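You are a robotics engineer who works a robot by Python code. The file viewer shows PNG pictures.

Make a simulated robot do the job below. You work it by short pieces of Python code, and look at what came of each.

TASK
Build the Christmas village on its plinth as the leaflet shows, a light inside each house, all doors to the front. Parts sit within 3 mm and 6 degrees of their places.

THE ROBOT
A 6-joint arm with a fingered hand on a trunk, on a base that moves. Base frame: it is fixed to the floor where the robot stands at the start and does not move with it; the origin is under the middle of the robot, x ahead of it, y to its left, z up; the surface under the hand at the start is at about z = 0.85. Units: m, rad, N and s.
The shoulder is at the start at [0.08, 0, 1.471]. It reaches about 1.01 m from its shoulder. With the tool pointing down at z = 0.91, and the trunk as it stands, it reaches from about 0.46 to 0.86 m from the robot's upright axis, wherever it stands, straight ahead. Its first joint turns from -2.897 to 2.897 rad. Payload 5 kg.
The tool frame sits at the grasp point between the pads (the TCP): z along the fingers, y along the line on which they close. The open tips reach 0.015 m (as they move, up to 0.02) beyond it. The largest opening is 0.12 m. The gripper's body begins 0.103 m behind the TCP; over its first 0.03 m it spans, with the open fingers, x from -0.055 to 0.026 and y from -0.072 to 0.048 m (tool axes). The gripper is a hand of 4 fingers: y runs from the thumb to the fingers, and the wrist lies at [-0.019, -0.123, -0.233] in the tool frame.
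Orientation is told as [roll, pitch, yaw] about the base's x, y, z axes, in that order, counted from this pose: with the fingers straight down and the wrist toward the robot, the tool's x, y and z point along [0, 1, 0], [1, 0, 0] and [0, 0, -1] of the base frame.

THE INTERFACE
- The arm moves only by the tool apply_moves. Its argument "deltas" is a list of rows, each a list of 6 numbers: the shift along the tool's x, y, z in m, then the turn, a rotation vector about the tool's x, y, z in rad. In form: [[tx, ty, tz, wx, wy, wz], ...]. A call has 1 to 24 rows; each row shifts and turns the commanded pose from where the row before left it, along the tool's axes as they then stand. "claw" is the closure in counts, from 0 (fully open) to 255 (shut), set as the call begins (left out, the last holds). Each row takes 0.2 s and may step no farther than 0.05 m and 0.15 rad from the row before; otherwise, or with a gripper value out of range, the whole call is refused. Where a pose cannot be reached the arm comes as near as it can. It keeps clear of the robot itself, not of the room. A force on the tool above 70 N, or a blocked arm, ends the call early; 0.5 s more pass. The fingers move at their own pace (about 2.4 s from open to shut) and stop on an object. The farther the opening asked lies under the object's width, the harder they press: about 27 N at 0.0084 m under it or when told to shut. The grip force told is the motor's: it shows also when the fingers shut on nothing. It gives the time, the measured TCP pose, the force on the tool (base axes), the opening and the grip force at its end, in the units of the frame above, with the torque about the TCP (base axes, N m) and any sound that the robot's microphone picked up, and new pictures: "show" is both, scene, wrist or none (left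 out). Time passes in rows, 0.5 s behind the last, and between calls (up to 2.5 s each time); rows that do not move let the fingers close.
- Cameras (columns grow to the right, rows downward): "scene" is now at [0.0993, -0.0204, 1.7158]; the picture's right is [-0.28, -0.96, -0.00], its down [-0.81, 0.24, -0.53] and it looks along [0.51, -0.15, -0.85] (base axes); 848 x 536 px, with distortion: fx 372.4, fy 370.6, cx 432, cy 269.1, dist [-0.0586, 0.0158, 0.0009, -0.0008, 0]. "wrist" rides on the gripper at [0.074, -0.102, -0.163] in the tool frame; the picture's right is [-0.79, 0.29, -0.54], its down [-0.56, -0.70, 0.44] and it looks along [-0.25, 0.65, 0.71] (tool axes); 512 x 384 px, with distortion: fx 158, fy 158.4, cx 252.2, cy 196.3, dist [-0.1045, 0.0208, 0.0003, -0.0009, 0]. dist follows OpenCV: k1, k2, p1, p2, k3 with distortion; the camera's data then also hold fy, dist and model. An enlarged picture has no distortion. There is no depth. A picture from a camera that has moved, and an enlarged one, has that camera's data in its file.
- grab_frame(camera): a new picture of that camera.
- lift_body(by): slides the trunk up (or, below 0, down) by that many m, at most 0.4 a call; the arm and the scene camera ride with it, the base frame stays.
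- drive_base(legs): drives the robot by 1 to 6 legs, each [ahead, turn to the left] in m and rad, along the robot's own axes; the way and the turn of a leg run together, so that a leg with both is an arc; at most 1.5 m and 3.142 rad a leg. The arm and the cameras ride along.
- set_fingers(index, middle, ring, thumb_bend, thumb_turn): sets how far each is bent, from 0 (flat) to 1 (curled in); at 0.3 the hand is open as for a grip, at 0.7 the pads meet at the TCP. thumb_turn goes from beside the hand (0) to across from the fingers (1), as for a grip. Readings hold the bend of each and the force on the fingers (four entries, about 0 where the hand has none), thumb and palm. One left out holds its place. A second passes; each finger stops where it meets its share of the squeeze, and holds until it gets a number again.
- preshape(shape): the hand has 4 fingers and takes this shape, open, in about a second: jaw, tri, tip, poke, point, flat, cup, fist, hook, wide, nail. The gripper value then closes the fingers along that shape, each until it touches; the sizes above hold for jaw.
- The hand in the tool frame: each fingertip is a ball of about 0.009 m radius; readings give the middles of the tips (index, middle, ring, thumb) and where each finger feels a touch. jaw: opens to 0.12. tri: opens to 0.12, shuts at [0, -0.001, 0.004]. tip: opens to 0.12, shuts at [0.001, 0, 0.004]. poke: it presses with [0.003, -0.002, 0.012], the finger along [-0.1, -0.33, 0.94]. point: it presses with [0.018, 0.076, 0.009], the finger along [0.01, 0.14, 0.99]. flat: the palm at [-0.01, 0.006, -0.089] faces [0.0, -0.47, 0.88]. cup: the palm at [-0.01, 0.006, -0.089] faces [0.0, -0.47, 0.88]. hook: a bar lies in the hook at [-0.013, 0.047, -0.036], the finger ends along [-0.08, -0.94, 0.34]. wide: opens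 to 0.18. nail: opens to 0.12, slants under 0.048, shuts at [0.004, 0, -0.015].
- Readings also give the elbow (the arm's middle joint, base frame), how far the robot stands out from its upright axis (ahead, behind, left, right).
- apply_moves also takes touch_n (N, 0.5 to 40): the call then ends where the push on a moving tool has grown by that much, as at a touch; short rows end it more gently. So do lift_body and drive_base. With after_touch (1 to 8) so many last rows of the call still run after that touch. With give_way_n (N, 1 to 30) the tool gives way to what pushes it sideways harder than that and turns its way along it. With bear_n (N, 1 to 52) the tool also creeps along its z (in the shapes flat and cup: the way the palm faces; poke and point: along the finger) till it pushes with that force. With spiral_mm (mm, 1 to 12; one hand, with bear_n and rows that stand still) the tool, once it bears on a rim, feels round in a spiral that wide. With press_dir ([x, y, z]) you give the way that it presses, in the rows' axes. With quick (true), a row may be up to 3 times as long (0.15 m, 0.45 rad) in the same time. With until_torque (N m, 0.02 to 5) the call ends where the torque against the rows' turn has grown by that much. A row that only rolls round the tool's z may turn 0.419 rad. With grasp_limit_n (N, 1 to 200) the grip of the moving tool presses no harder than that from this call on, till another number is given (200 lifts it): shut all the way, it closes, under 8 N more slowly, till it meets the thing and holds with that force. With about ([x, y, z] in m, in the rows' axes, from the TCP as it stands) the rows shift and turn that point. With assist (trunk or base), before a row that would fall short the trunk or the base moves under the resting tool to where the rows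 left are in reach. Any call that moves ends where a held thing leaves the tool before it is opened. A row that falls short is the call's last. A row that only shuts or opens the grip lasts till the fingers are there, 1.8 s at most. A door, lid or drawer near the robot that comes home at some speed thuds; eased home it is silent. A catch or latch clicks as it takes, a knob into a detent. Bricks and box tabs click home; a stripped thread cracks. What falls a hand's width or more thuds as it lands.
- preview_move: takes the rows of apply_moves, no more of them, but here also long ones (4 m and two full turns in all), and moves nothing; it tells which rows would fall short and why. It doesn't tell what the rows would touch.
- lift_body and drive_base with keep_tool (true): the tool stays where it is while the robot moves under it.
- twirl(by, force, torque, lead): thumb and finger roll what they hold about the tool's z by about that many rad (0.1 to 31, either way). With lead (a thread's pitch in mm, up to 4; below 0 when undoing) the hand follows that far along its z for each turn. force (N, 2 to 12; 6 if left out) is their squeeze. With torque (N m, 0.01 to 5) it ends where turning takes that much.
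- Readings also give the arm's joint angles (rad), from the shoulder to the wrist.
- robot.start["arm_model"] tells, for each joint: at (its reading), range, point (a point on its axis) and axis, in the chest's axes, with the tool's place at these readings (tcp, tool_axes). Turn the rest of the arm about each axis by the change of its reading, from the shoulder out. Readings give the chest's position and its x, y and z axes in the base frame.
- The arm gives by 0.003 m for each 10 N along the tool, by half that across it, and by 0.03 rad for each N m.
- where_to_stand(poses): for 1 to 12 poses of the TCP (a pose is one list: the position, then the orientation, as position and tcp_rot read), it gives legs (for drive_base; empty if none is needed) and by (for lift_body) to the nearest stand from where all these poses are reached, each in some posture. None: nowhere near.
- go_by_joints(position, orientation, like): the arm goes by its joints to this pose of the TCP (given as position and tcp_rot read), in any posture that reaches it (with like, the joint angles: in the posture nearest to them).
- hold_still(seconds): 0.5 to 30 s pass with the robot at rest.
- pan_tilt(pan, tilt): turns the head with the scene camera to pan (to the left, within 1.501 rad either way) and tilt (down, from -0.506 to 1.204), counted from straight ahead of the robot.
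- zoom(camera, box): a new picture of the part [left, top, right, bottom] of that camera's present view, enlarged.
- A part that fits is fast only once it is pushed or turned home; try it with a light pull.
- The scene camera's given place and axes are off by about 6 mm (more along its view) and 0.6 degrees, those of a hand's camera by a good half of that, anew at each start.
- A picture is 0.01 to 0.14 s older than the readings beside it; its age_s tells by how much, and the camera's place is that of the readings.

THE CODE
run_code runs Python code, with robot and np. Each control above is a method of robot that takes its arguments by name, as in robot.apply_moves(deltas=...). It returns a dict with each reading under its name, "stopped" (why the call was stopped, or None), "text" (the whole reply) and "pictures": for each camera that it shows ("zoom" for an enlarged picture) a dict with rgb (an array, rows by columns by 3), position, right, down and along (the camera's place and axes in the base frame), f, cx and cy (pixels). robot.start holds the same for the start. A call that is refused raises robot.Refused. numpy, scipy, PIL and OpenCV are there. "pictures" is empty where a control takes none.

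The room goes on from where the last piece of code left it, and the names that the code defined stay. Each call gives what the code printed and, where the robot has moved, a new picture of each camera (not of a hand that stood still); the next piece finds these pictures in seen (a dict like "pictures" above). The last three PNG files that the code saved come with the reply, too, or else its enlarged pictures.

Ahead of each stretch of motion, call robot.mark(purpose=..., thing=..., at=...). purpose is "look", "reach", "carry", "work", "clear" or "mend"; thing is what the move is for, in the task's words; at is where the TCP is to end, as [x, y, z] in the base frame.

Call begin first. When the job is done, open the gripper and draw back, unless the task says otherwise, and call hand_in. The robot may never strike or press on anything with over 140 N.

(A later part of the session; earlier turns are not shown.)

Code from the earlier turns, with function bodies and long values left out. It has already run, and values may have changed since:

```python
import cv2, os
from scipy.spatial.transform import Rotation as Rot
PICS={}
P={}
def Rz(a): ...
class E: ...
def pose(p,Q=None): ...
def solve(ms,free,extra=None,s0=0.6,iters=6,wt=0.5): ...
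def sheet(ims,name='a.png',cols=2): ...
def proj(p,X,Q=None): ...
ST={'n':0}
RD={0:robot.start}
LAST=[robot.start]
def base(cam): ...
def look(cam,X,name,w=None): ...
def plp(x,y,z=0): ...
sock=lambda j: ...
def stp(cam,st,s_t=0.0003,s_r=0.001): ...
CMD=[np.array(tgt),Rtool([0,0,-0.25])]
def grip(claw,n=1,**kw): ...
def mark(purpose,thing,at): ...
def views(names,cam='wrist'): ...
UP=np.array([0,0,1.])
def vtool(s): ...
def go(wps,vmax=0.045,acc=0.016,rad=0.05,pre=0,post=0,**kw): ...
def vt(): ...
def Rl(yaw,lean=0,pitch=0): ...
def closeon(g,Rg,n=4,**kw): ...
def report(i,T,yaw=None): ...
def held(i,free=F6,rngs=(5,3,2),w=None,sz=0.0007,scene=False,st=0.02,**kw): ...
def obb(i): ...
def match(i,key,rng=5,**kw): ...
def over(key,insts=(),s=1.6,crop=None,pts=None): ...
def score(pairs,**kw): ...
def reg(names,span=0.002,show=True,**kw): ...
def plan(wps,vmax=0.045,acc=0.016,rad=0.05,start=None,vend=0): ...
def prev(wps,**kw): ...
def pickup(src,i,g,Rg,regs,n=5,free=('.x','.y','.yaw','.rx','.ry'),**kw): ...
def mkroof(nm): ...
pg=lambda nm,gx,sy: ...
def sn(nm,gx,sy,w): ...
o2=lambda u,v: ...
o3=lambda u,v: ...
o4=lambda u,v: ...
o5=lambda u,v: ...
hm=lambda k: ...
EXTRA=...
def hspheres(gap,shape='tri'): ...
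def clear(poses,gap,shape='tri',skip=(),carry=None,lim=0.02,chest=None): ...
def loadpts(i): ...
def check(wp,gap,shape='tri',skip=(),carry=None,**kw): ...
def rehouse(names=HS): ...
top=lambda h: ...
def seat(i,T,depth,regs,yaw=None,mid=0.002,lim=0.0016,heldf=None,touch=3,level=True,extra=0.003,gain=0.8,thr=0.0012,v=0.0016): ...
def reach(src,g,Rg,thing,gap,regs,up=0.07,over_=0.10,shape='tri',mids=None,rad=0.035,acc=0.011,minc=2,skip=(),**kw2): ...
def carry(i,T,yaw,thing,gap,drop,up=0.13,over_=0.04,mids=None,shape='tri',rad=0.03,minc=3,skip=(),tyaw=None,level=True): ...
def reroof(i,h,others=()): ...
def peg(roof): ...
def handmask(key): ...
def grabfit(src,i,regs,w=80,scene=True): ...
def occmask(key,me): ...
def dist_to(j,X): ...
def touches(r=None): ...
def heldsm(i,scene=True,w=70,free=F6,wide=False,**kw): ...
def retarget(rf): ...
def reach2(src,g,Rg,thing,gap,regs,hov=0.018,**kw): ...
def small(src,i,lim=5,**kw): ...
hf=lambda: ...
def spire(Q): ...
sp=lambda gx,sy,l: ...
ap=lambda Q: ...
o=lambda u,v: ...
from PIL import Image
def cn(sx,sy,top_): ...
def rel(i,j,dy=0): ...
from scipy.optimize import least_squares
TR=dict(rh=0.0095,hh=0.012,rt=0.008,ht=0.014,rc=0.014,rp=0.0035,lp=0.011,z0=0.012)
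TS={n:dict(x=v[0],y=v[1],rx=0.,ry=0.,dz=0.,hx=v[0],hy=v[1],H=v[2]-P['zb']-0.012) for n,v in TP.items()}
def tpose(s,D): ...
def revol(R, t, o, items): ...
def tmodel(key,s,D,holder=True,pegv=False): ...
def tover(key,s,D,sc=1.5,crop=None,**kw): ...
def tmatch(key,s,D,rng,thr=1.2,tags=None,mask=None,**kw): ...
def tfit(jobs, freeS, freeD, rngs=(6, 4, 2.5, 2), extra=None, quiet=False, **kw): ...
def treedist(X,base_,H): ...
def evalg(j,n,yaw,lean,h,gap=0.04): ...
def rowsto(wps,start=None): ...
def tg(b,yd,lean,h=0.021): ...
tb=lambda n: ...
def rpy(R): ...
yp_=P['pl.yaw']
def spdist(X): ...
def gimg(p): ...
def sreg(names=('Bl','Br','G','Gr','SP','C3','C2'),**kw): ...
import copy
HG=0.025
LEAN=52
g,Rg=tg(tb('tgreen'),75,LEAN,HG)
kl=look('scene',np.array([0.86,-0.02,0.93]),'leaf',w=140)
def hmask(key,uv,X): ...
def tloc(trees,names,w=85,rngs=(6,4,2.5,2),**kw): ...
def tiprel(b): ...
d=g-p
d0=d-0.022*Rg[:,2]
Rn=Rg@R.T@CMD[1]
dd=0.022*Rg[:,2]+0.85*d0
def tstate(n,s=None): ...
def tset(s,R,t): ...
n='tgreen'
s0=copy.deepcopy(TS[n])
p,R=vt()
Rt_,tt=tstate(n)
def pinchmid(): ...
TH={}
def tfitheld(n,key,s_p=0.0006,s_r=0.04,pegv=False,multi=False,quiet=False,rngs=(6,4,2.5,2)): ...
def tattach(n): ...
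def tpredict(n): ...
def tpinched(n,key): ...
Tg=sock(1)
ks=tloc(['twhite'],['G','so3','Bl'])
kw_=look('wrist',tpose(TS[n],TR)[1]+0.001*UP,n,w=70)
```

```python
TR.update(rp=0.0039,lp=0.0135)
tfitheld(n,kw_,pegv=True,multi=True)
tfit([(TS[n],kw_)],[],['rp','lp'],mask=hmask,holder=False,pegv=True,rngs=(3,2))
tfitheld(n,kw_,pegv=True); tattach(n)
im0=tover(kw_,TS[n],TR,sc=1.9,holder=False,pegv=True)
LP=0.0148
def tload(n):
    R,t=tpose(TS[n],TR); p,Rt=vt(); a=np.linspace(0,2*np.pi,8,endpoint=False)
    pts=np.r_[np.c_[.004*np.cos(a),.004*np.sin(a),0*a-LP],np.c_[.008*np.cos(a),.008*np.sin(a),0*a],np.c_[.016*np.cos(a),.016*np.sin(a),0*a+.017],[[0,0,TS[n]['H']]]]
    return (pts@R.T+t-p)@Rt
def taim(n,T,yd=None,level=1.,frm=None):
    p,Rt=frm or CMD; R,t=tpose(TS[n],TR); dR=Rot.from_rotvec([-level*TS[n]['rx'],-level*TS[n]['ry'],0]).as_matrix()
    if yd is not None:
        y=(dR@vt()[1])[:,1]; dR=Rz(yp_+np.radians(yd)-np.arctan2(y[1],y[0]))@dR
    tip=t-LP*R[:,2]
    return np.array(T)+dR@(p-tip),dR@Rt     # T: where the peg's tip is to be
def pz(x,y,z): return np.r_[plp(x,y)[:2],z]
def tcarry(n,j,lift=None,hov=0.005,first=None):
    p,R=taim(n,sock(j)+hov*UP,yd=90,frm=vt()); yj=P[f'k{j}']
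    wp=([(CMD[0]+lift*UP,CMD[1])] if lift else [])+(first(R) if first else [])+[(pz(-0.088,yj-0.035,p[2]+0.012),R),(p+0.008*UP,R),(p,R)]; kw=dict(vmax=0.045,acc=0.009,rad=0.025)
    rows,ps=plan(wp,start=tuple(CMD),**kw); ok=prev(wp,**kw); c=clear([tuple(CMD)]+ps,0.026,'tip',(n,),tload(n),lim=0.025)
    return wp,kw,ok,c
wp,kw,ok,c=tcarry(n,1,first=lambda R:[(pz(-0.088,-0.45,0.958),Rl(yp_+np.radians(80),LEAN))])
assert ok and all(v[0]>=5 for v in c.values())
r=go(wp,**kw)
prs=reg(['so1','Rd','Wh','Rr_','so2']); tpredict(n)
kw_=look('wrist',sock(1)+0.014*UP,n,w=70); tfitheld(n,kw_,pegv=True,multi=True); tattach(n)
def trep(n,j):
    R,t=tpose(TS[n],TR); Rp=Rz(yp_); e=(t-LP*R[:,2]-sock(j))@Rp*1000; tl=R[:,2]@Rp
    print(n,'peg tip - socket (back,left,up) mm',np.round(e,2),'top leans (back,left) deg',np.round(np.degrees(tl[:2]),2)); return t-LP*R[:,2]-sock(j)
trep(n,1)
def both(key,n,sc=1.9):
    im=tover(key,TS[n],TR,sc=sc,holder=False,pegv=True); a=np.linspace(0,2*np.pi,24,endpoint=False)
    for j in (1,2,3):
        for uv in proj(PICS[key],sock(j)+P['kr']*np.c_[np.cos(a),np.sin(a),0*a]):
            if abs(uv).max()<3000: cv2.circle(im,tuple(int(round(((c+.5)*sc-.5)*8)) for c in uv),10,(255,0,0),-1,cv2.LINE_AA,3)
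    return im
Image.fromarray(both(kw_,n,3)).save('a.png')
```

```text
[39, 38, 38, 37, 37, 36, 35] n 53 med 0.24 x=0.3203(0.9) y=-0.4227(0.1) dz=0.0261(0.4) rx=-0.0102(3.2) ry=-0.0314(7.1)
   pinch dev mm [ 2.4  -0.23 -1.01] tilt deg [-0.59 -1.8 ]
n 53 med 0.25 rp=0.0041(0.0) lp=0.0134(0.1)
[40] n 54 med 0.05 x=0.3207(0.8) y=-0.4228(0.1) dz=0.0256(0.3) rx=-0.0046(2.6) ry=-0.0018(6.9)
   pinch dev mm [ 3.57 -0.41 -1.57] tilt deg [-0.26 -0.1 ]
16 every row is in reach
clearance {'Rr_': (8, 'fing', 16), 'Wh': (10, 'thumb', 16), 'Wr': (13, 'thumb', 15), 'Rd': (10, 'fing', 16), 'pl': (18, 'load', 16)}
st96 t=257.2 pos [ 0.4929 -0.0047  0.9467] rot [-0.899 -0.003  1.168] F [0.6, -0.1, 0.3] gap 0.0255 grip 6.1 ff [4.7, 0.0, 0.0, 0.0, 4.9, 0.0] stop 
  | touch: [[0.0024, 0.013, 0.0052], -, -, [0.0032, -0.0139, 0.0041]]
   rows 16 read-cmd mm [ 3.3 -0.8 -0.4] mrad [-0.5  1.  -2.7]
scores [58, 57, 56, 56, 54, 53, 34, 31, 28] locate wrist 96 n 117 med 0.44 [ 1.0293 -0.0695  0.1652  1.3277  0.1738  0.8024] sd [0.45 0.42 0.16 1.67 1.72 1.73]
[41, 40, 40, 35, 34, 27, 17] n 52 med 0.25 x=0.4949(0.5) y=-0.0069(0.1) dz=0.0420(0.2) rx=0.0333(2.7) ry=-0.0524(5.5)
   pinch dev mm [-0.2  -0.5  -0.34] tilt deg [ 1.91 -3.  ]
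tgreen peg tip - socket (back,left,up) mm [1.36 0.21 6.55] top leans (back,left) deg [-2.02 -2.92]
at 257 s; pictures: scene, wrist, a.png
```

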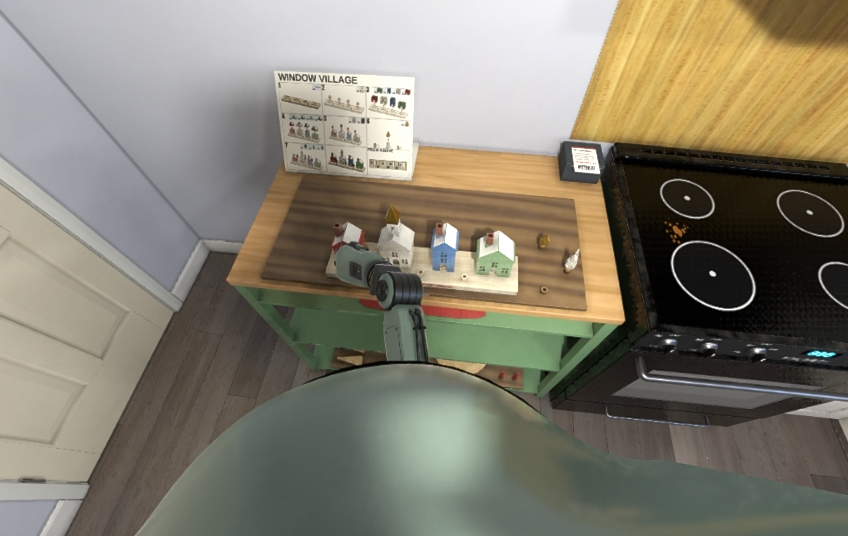

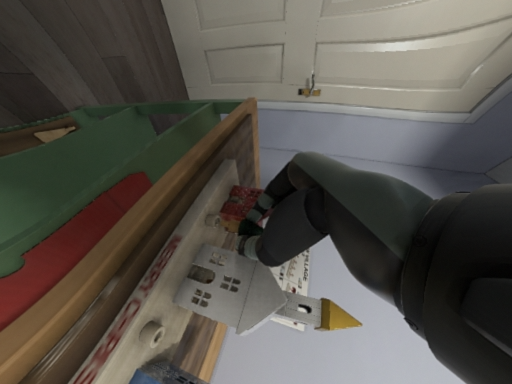

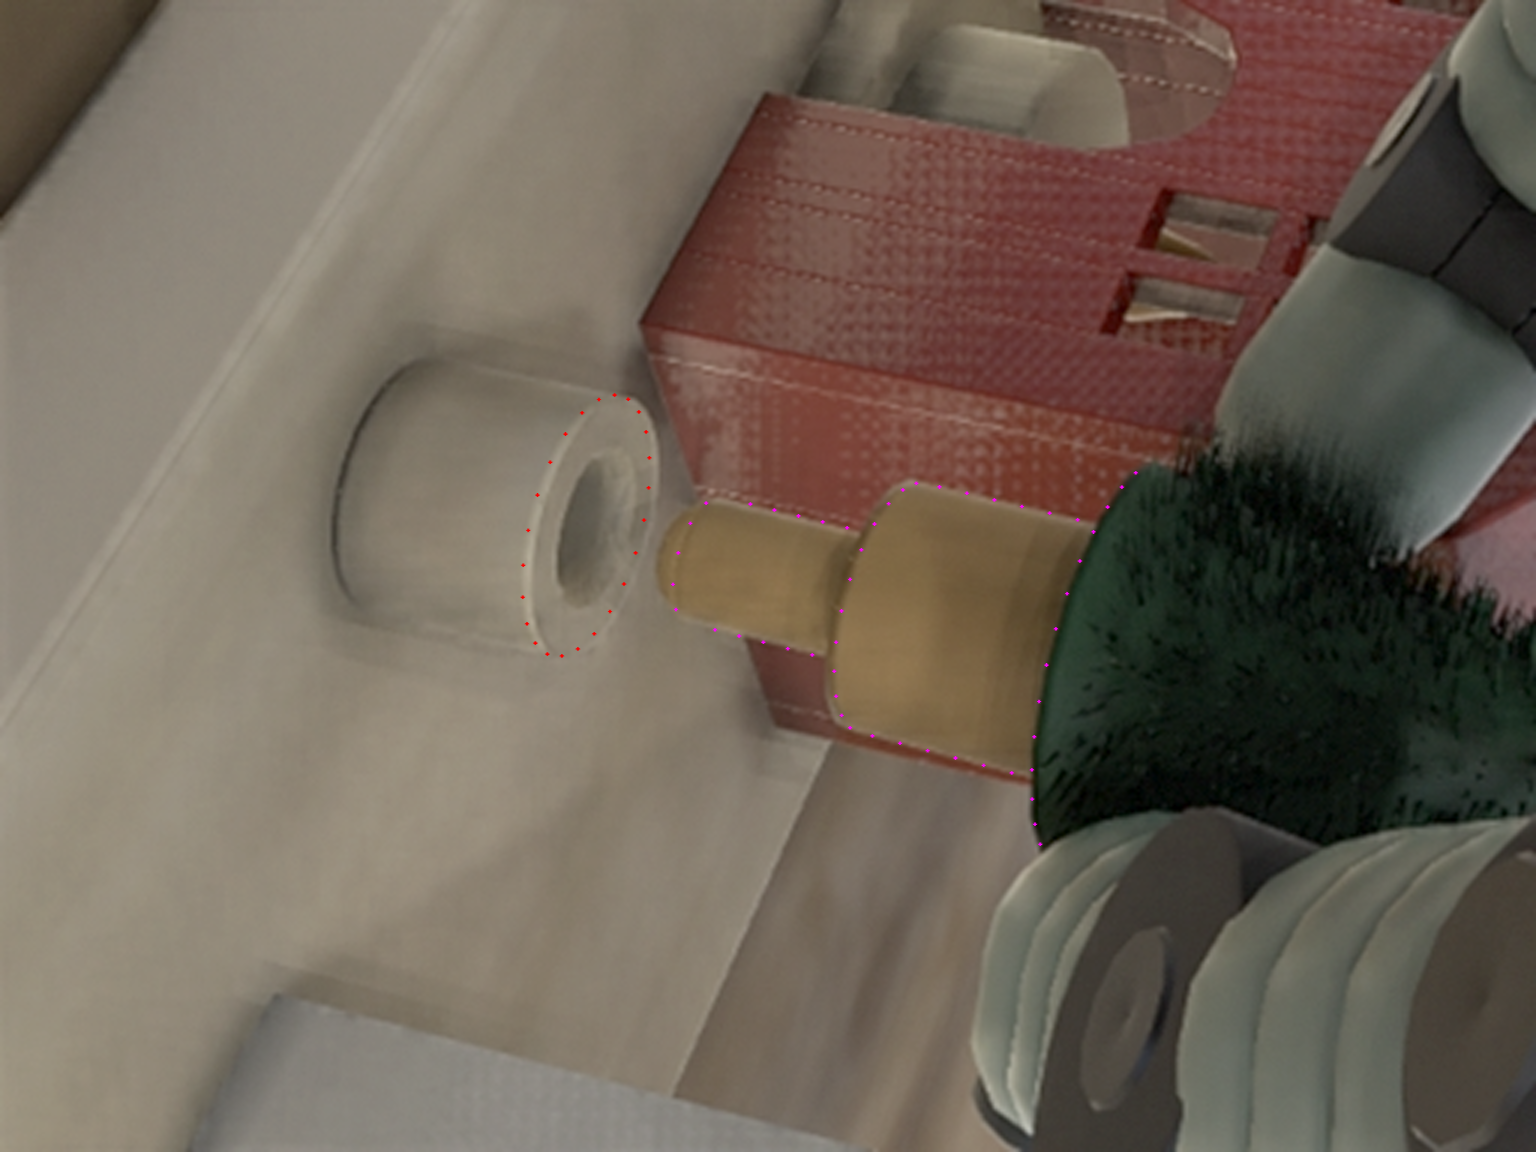

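```python
ks_=look('scene',sock(1)+0.03*UP,'t1',w=70)
def tfit2(jobs,freeD,rngs=(2.5,2),s_p=0.0005):
    # jobs: (state,key,centre of pinch,h); plain least squares on the priors, soft on the edges
    ref=[(s,k) for s,_,_,_ in jobs for k in ('x','y','dz','rx','ry')]+[(TR,k) for k in freeD]; sc=np.array([0.02 if k in('rx','ry') else 0.001 for _,k in ref])
    for rng in rngs:
        M=[tmatch(k,s,TR,rng,mask=hmask,holder=False,pegv=True) for s,k,_,_ in jobs]; x0=np.array([d[k] for d,k in ref])
        def f(x):
            for (d,k),v in zip(ref,x0+x*sc): d[k]=float(v)
            r=[]
            for (s,k,c,h),m in zip(jobs,M):
                e=((proj(PICS[k],tmodel(k,s,TR,holder=False,pegv=True)[0])-m[1])*m[2]).sum(1)[m[0]]; R,t=tpose(s,TR)
                r+=[e/(1+(e/0.8)**2)**.25/0.6,(t+R[:,2]*h-c)/[s_p/2,s_p/2,0.001]]
            return np.concatenate(r)
        o=least_squares(f,np.zeros(len(ref))); f(o.x)
    sd=np.sqrt(np.diag(np.linalg.inv(o.jac.T@o.jac)))*sc; print('cost %.1f'%o.cost,' '.join(f"{k}={d[k]:.4f}({e*1000:.1f})" for (d,k),e in zip(ref,sd)))
def pinchc(st,n):
    p,R=vtool(st); return p+R@(np.array(RD[st]['fingertips'])[[0,3]].mean(0)+TH[n]['off'])
s95=dict(TS[n]); c95=pinchc(95,n); tset(s95,np.eye(3),c95-TH[n]['h']*UP-0.0004*UP); s95['rx']=-0.01; s95['ry']=-0.02
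tset(s95,tpose(s95,TR)[0],c95-TH[n]['h']*tpose(s95,TR)[0][:,2]-0.0004*UP)
tfit2([(s95,'w95_tgreen',c95,TH[n]['h'])],['lp','rp','ht','rt','rc'],rngs=(5,3,2))
tfit2([(s95,'w95_tgreen',c95,TH[n]['h']),(TS[n],kw_,pinchc(96,n),TH[n]['h'])],['lp','rp','ht','rt','rc'],rngs=(3,2,2))
trep(n,1); print(RD[94]['fingertips'][::3],RD[95]['fingertips'][::3],RD[96]['fingertips'][::3])
sheet([tover('w95_tgreen',s95,TR,sc=1.9,holder=False,pegv=True),both(kw_,n),tover(ks_,TS[n],TR,sc=1.1,holder=False,pegv=True)],'a.png',2)
```

```text
cost 13.4 x=0.3155(0.6) y=-0.4220(0.1) dz=0.0269(0.1) rx=0.0071(3.9) ry=0.0674(22.6) lp=0.0125(0.2) rp=0.0039(0.0) ht=0.0139(0.3) rt=0.0077(0.0) rc=0.0106(0.5)
cost 40.8 x=0.3167(0.5) y=-0.4222(0.1) dz=0.0267(0.1) rx=0.0006(3.4) ry=0.0247(19.2) x=0.4943(0.5) y=-0.0069(0.1) dz=0.0421(0.1) rx=0.0288(3.0) ry=-0.0232(17.5) lp=0.0126(0.2) rp=0.0040(0.0) ht=0.0148(0.3) rt=0.0079(0.0) rc=0.0122(0.3)
tgreen peg tip - socket (back,left,up) mm [ 0.43 -0.34  6.57] top leans (back,left) deg [-0.58 -2.04]
[[0.0016, 0.0191, 0.0056], [-0.0001, -0.0223, 0.0032]] [[0.0016, 0.0191, 0.0056], [-0.0001, -0.0237, 0.0027]] [[0.0013, 0.0187, 0.0046], [0.0017, -0.022, 0.0021]]
at 257 s; pictures: a.png
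```

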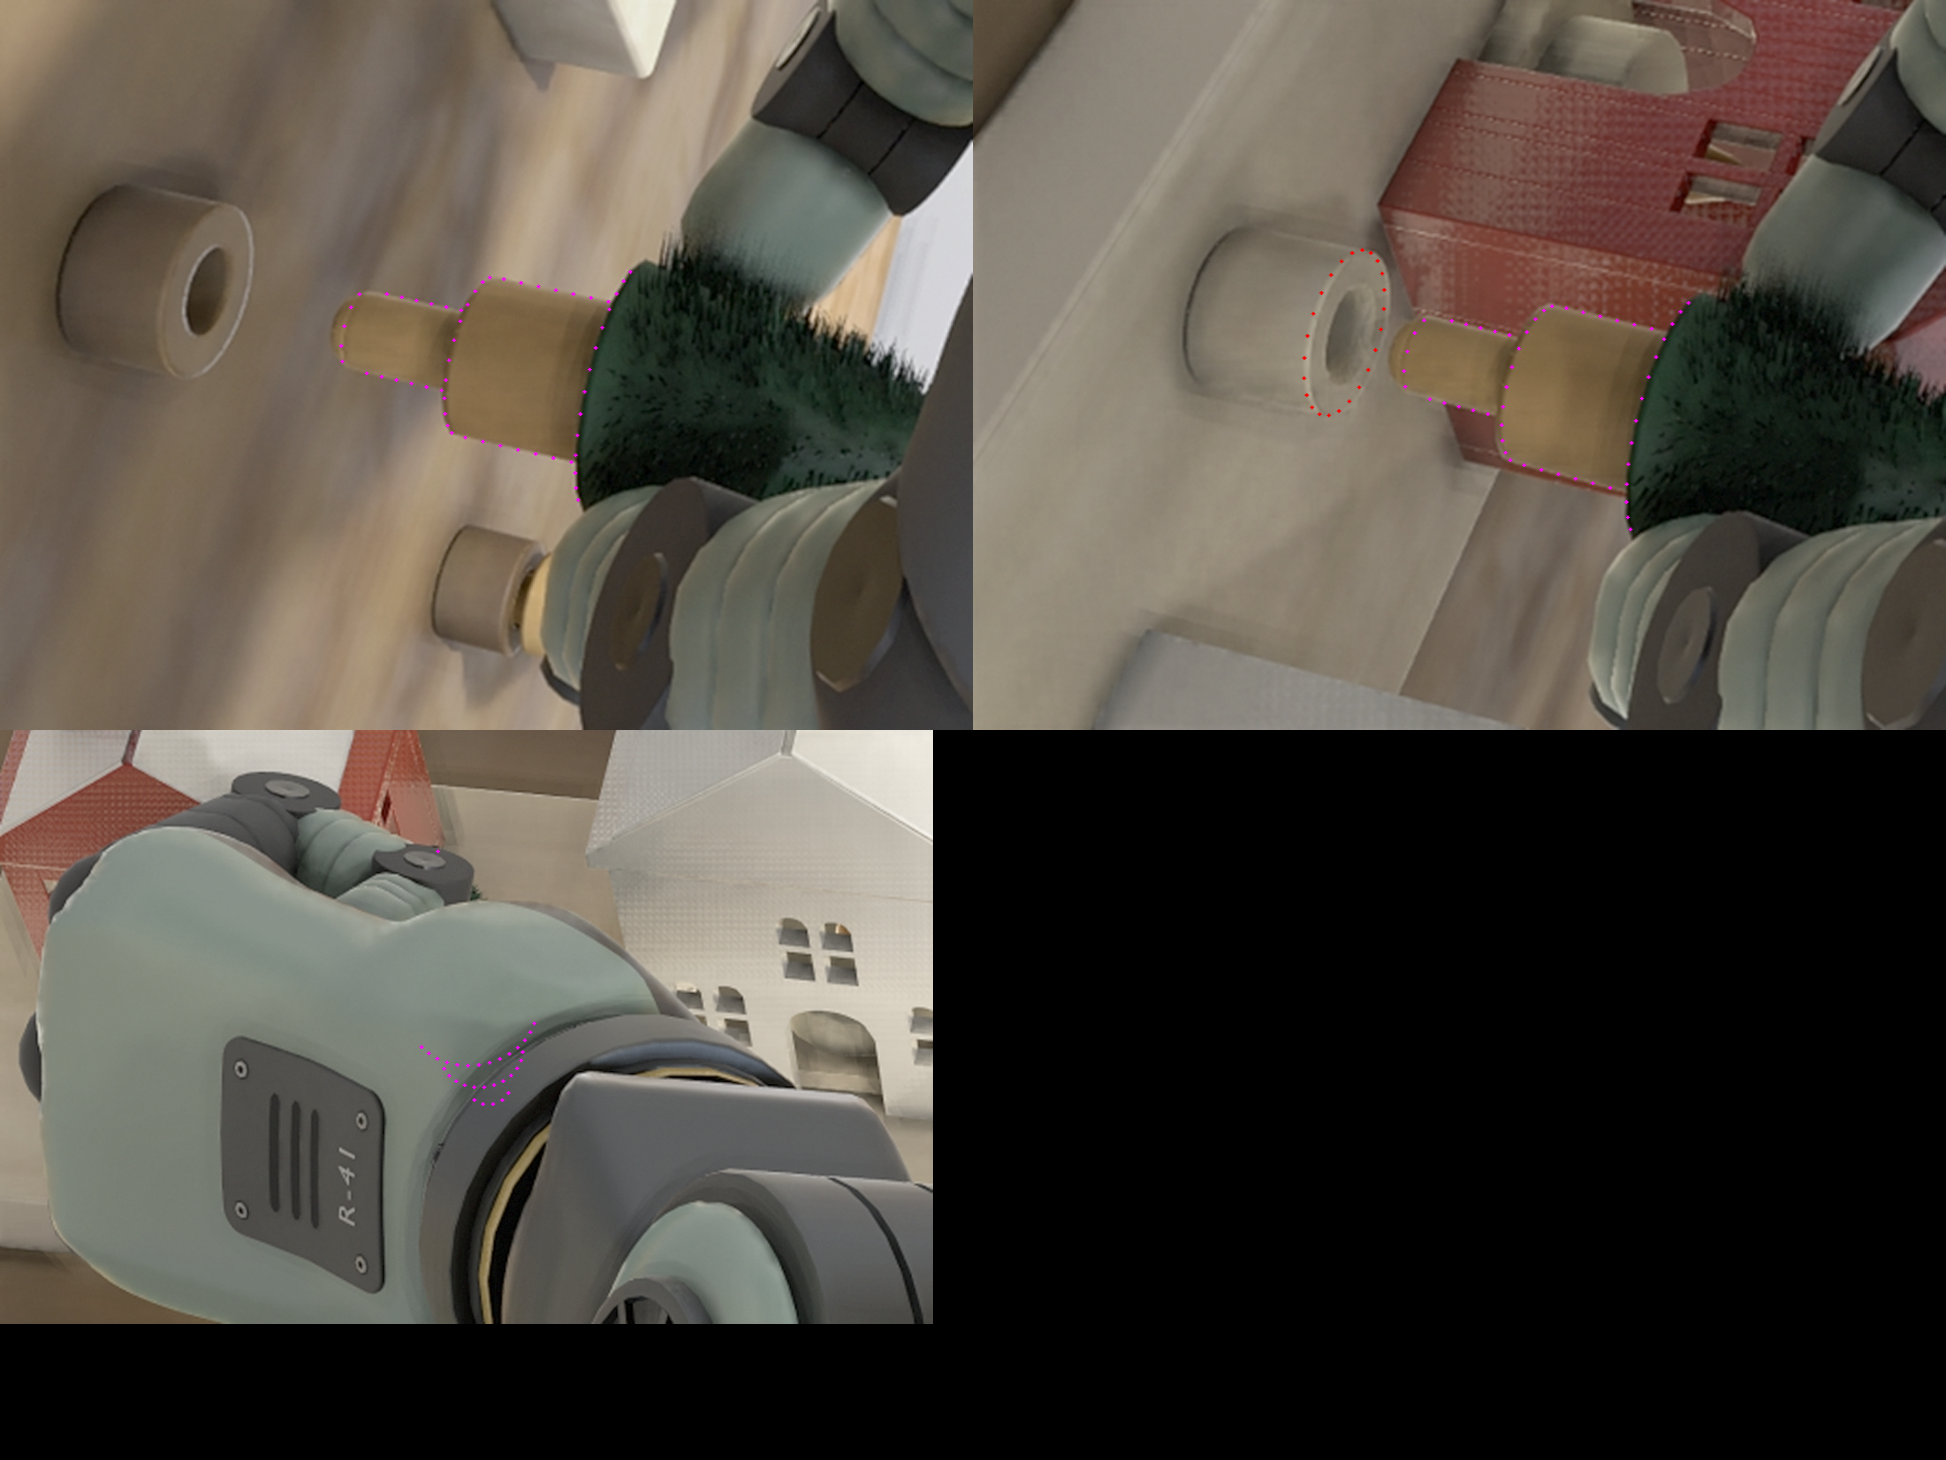

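```python
TRH={k:TR[k] for k in ('lp','rp','ht','rt','rc')}; TRH.update(ht=0.015,rc=0.0124,lp=0.0129); TRS=dict(ht=0.0153,rc=0.0126,rt=0.0079)
def theld(n,j=None,w=70):
    TR.update(TRH); tpredict(n); key=look('wrist',tpose(TS[n],TR)[1]-0.004*UP,n,w=w)
    tfitheld(n,key,pegv=True,multi=True,quiet=True); tfit2([(TS[n],key,pinchc(ST['n'],n),TH[n]['h'])],[]); tattach(n)
    if j: trep(n,j)
    return key
TR.update(TRH); tfit2([(TS[n],kw_,pinchc(96,n),TH[n]['h'])],[]); e=trep(n,1); tattach(n)
def tinsert(n,j,level=0.85,gain=0.85,clear_=0.0015,touch=2.5,v=0.0018):
    R,t=tpose(TS[n],TR); e=(t-LP*R[:,2]-sock(j))*[1,1,0]
    p,Rn=taim(n,sock(j)+(1-gain)*e+clear_*UP,level=level)
    return go([(p,Rn),(p-(clear_+LP+0.0025)*UP,Rn)],vmax=v,acc=0.002,rad=0.0005,touch_n=touch)
r=tinsert(n,1)
prs=reg(['so1','Rd','Wh','Rr_','so2']); tpredict(n); trep(n,1)
kw_=look('wrist',sock(1)+0.006*UP,n,w=70)
Image.fromarray(both(kw_,n,3)).save('a.png')
```

```text
cost 14.2 x=0.4943(0.2) y=-0.0069(0.0) dz=0.0420(0.1) rx=0.0297(2.2) ry=-0.0231(3.7)
tgreen peg tip - socket (back,left,up) mm [ 0.44 -0.32  6.51] top leans (back,left) deg [-0.56 -2.08]
st97 t=259.6 pos [ 0.4944 -0.0047  0.9413] rot [-0.895  0.03   1.17 ] F [-0.2, 0.0, 2.0] gap 0.0236 grip 5.5 ff [4.6, 0.1, 0.0, 0.0, 4.9, 0.0] stop stopped in row 10: the force on the tool changed by as much as was asked
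  | touch: [[0.0031, 0.0124, 0.0062], -, -, [0.0021, -0.0139, 0.0039]]
   rows 18 read-cmd mm [ 4.3 -2.2 -0.1] mrad [-4.3 -2.  -0.7]
scores [56, 52, 51, 51, 51, 45, 42, 38, 29] locate wrist 97 n 112 med 0.33 [-0.2295 -0.1628 -0.3318 -0.349   1.1842 -0.1672] sd [0.45 0.44 0.17 1.77 1.74 1.68]
tgreen peg tip - socket (back,left,up) mm [ 0.43 -1.01  0.32] top leans (back,left) deg [-0.26 -0.19]
at 260 s; pictures: scene, wrist, a.png
```

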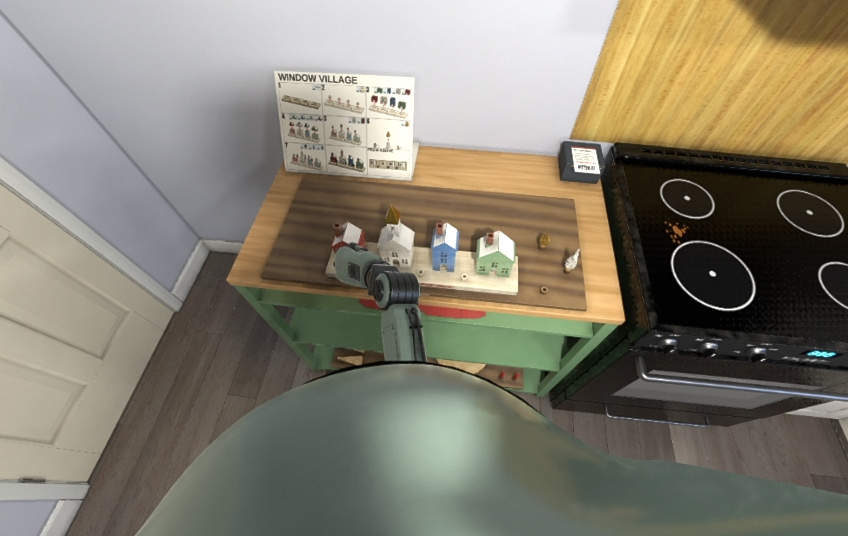

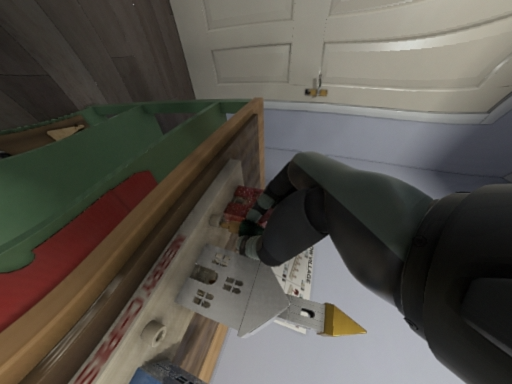

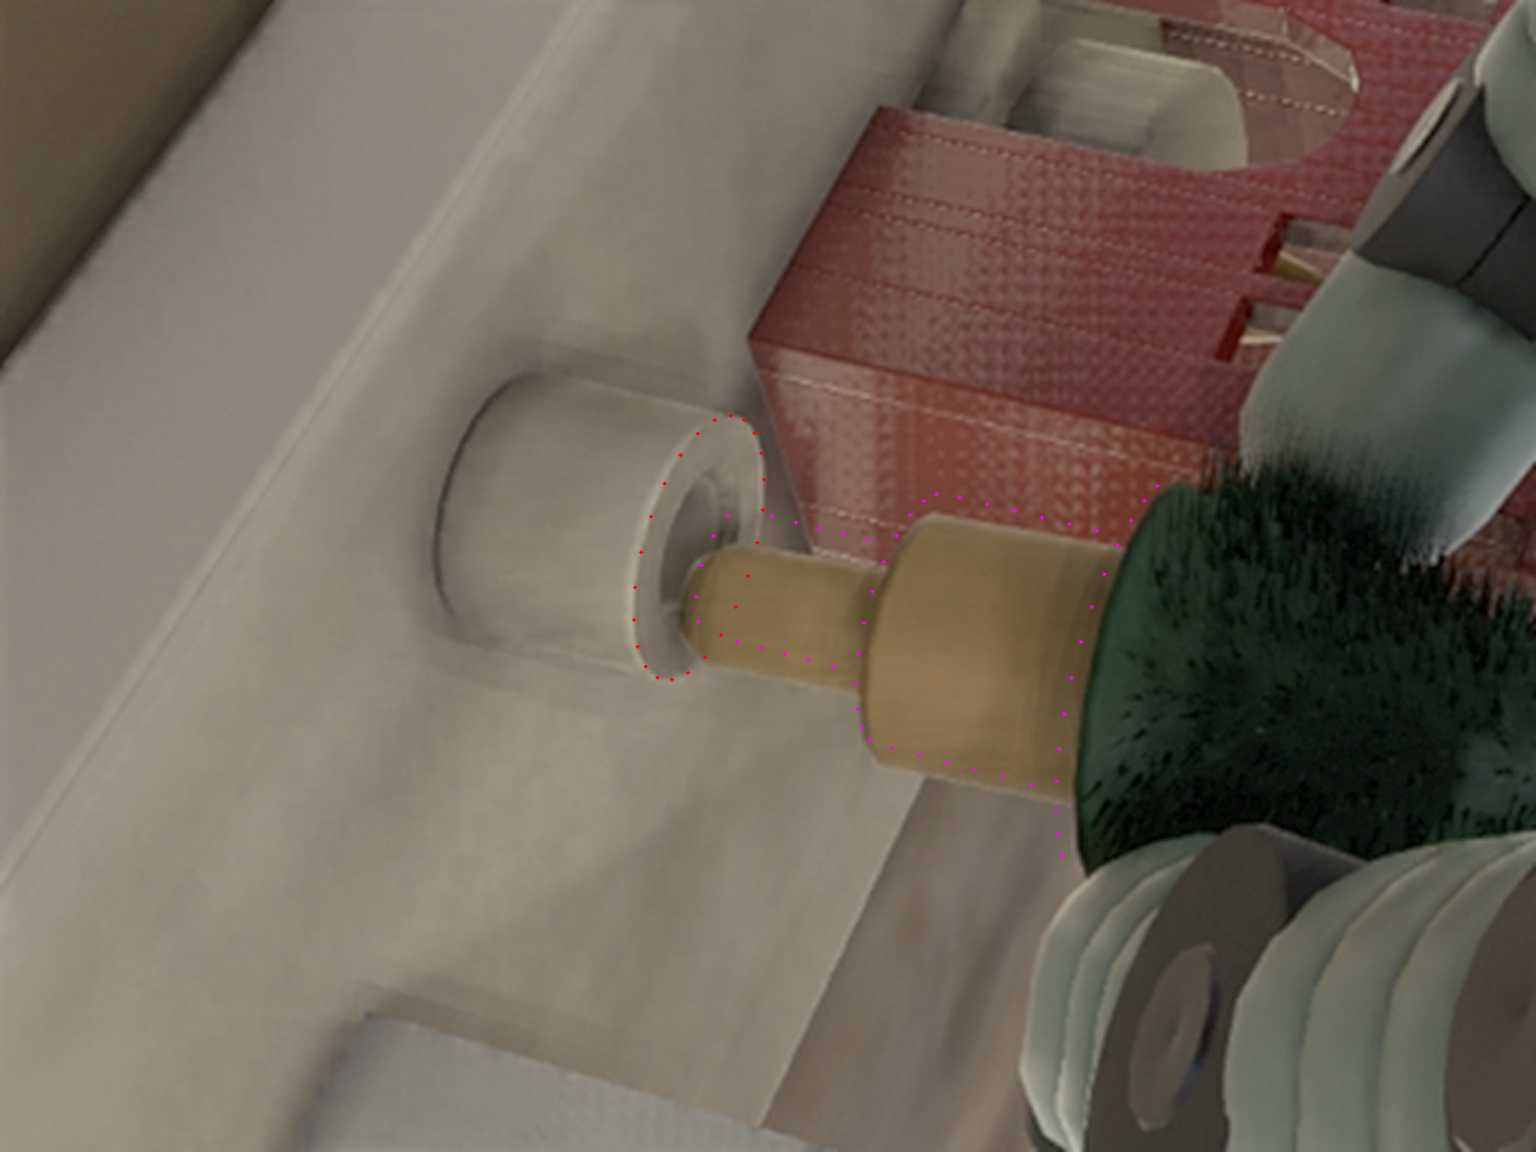

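```python
R_,t_=tpose(TS[n],TR); o,Rc=pose(PICS[kw_]); lat=np.cross(UP,(t_-o)); lat/=np.linalg.norm(lat)   # to the left in the view
tset(TS[n],Rot.from_rotvec(np.cross(UP,lat)*0.03).as_matrix()@R_,t_-0.0014*lat+0.0008*UP); tattach(n)
kw_=theld(n,1); print(LAST[0]['fingertips'][::3])
Image.fromarray(both(kw_,n,3)).save('a.png')
```

```text
[37, 36, 36, 36, 35, 35, 35]    pinch dev mm [ 0.3   0.15 -0.25] tilt deg [-2.82  0.51]
cost 22.9 x=0.4953(0.2) y=-0.0081(0.0) dz=0.0361(0.1) rx=-0.0492(2.4) ry=0.0091(4.2)
tgreen peg tip - socket (back,left,up) mm [ 1.85 -2.25  0.64] top leans (back,left) deg [-0.62  2.8 ]
[[0.0014, 0.0193, 0.0054], [-0.0002, -0.0223, 0.0031]]
at 260 s; pictures: a.png
```

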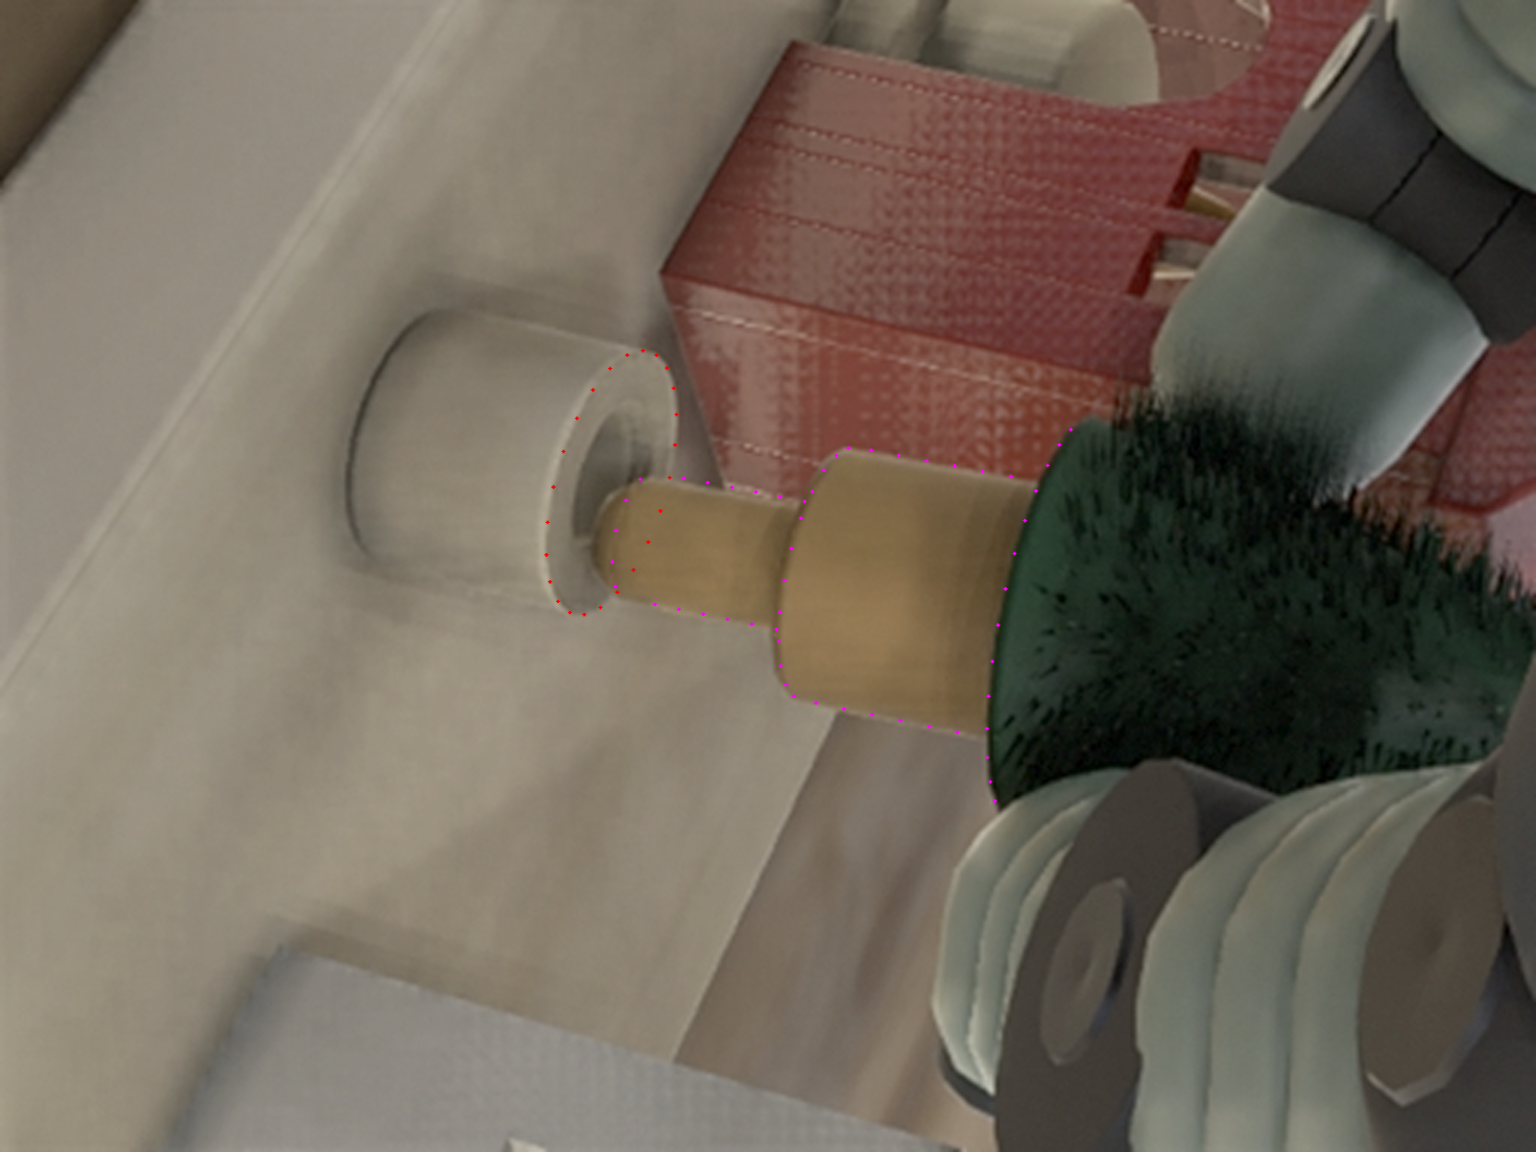

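```python
def crop(key,X,half=45,sc=10,ga=0.8):
    u,v=proj(PICS[key],X)[0]; x0,y0=int(u-half),int(v-half); im=PICS[key]['rgb'][y0:y0+2*half,x0:x0+2*half].astype(float)
    im=(im-im.min())/(im.max()-im.min()); return cv2.resize(np.uint8(255*im**ga),None,fx=sc,fy=sc,interpolation=cv2.INTER_CUBIC),(x0,y0)
def ring(im,key,org,sc,c,R,r,col,n=28):
    a=np.linspace(0,2*np.pi,n,endpoint=False)
    for uv in proj(PICS[key],c+r*np.c_[np.cos(a),np.sin(a),0*a]@R.T)-org: cv2.circle(im,tuple(int(round(((q+.5)*sc-.5)*8)) for q in uv),14,col,-1,cv2.LINE_AA,3)
ims=[]
for key,s in (('w95_tgreen',s95),(kw_,TS[n])):
    R,t=tpose(s,TR); im,org=crop(key,t-0.013*R[:,2],48,10)
    ring(im,key,org,10,t-LP*R[:,2],R,0.0026,(255,0,255),16); ring(im,key,org,10,t-TR['lp']*R[:,2],R,0.004,(0,0,255))
    if key==kw_: ring(im,key,org,10,sock(1),np.eye(3),0.0053,(255,0,0))
    ims.append(im)
sheet(ims,'a.png',2)
```

```text
at 260 s; pictures: a.png
```

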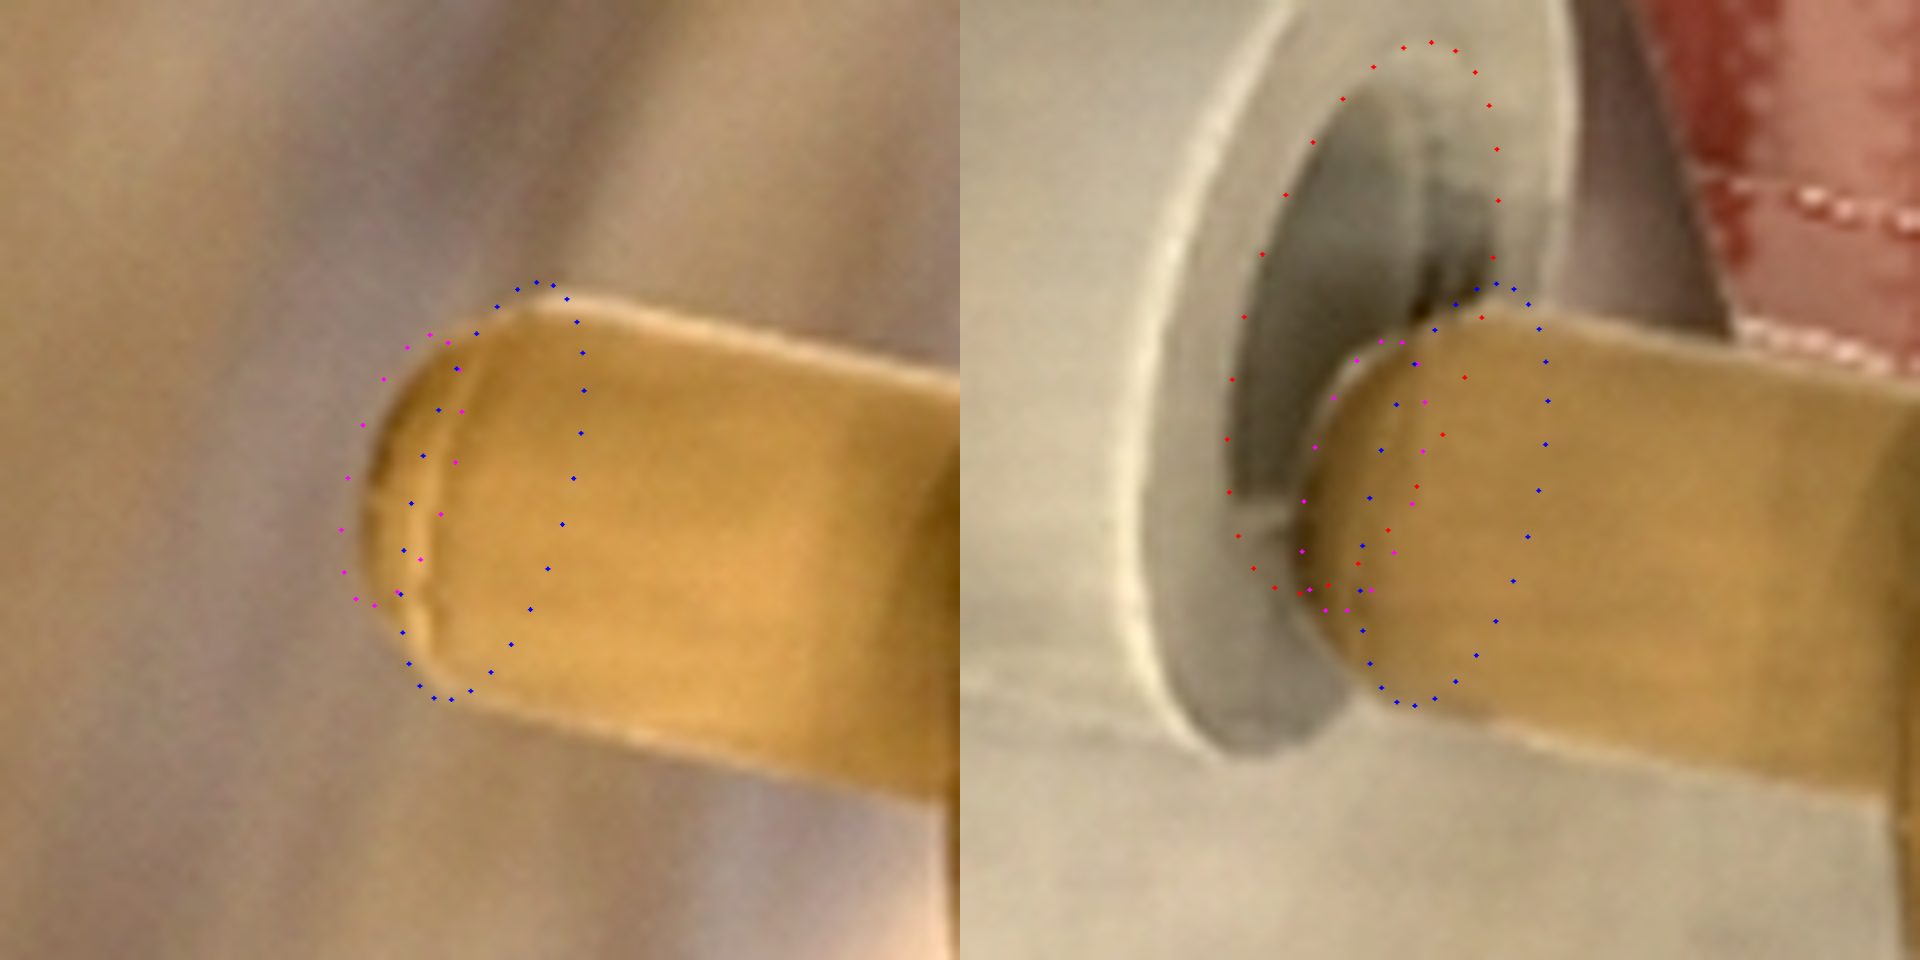

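```python
s=TS[n]; c=pinchc(ST['n'],n); tip=sock(1)+Rz(yp_)@[0.00295,-0.00172,0.0002]
R,t=tpose(s,TR); cc=t+R[:,2]*TH[n]['h']+0.0003*(Rz(yp_)@[0.87,0.5,-0.36]); z=cc-tip; z/=np.linalg.norm(z)
Rn=Rot.align_vectors([z],[UP])[0].as_matrix(); tset(s,Rn,tip+LP*z)
tfit([(s,kw_)],[],['lp','ht','rc'],rngs=(3,2),mask=hmask,holder=False,pegv=True); TRH={k:TR[k] for k in TRH}
tfit2([(s,kw_,c,TH[n]['h'])],[]); e=trep(n,1); tattach(n)
def tcorr(n,j,level=0.7,gain=0.85,hov=0.002,first=None):
    R,t=tpose(TS[n],TR); e=(t-LP*R[:,2]-sock(j))*[1,1,0]
    p,Rn=taim(n,sock(j)+(1-gain)*e+hov*UP,level=level)
    return go(([(CMD[0]+first*UP,CMD[1])] if first else [])+[(p,Rn)],vmax=0.0025,acc=0.002,rad=0.001)
mark('mend','green tree',tg(sock(1),90,LEAN,HG)[0])
r=tcorr(n,1,hov=0.0028,first=0.002)
prs=reg(['so1','Rd','Wh','Rr_','so2']); kw_=theld(n,1); print(LAST[0]['fingertips'][::3])
Image.fromarray(both(kw_,n,3)).save('a.png')
```

```text
n 53 med 0.50 lp=0.0131(0.1) ht=0.0156(0.1) rc=0.0127(0.2)
cost 25.1 x=0.4958(0.2) y=-0.0080(0.0) dz=0.0358(0.1) rx=-0.0470(2.3) ry=-0.0111(3.8)
tgreen peg tip - socket (back,left,up) mm [ 2.55 -1.85  0.26] top leans (back,left) deg [-1.64  2.23]
st98 t=261.2 pos [ 0.494  -0.0042  0.9446] rot [-0.874  0.     1.171] F [0.1, -0.1, -0.3] gap 0.0236 grip 5.6 ff [4.1, 0.0, 0.0, 0.0, 4.3, 0.0] stop 
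  | touch: [[0.0026, 0.0127, 0.0065], -, -, [0.002, -0.0145, 0.0046]]
   rows 7 read-cmd mm [ 4.9 -2.6  0.5] mrad [-1.4 -2.1 -0.1]
scores [57, 57, 54, 53, 53, 52, 51, 37, 24] locate wrist 98 n 118 med 0.49 [ 0.7994  0.29   -0.4035  0.1532 -0.016   0.989 ] sd [0.45 0.43 0.17 1.72 1.71 1.69]
[39, 38, 38, 37, 34, 28, 26]    pinch dev mm [-2.83 -0.55  0.07] tilt deg [ 1.02 -0.47]
cost 18.6 x=0.4945(0.2) y=-0.0062(0.0) dz=0.0389(0.1) rx=0.0204(2.3) ry=0.0097(3.5)
tgreen peg tip - socket (back,left,up) mm [-0.06  0.12  3.33] top leans (back,left) deg [ 0.97 -0.86]
[[0.0011, 0.019, 0.0049], [0.0011, -0.0221, 0.0029]]
at 261 s; pictures: scene, wrist, a.png
```

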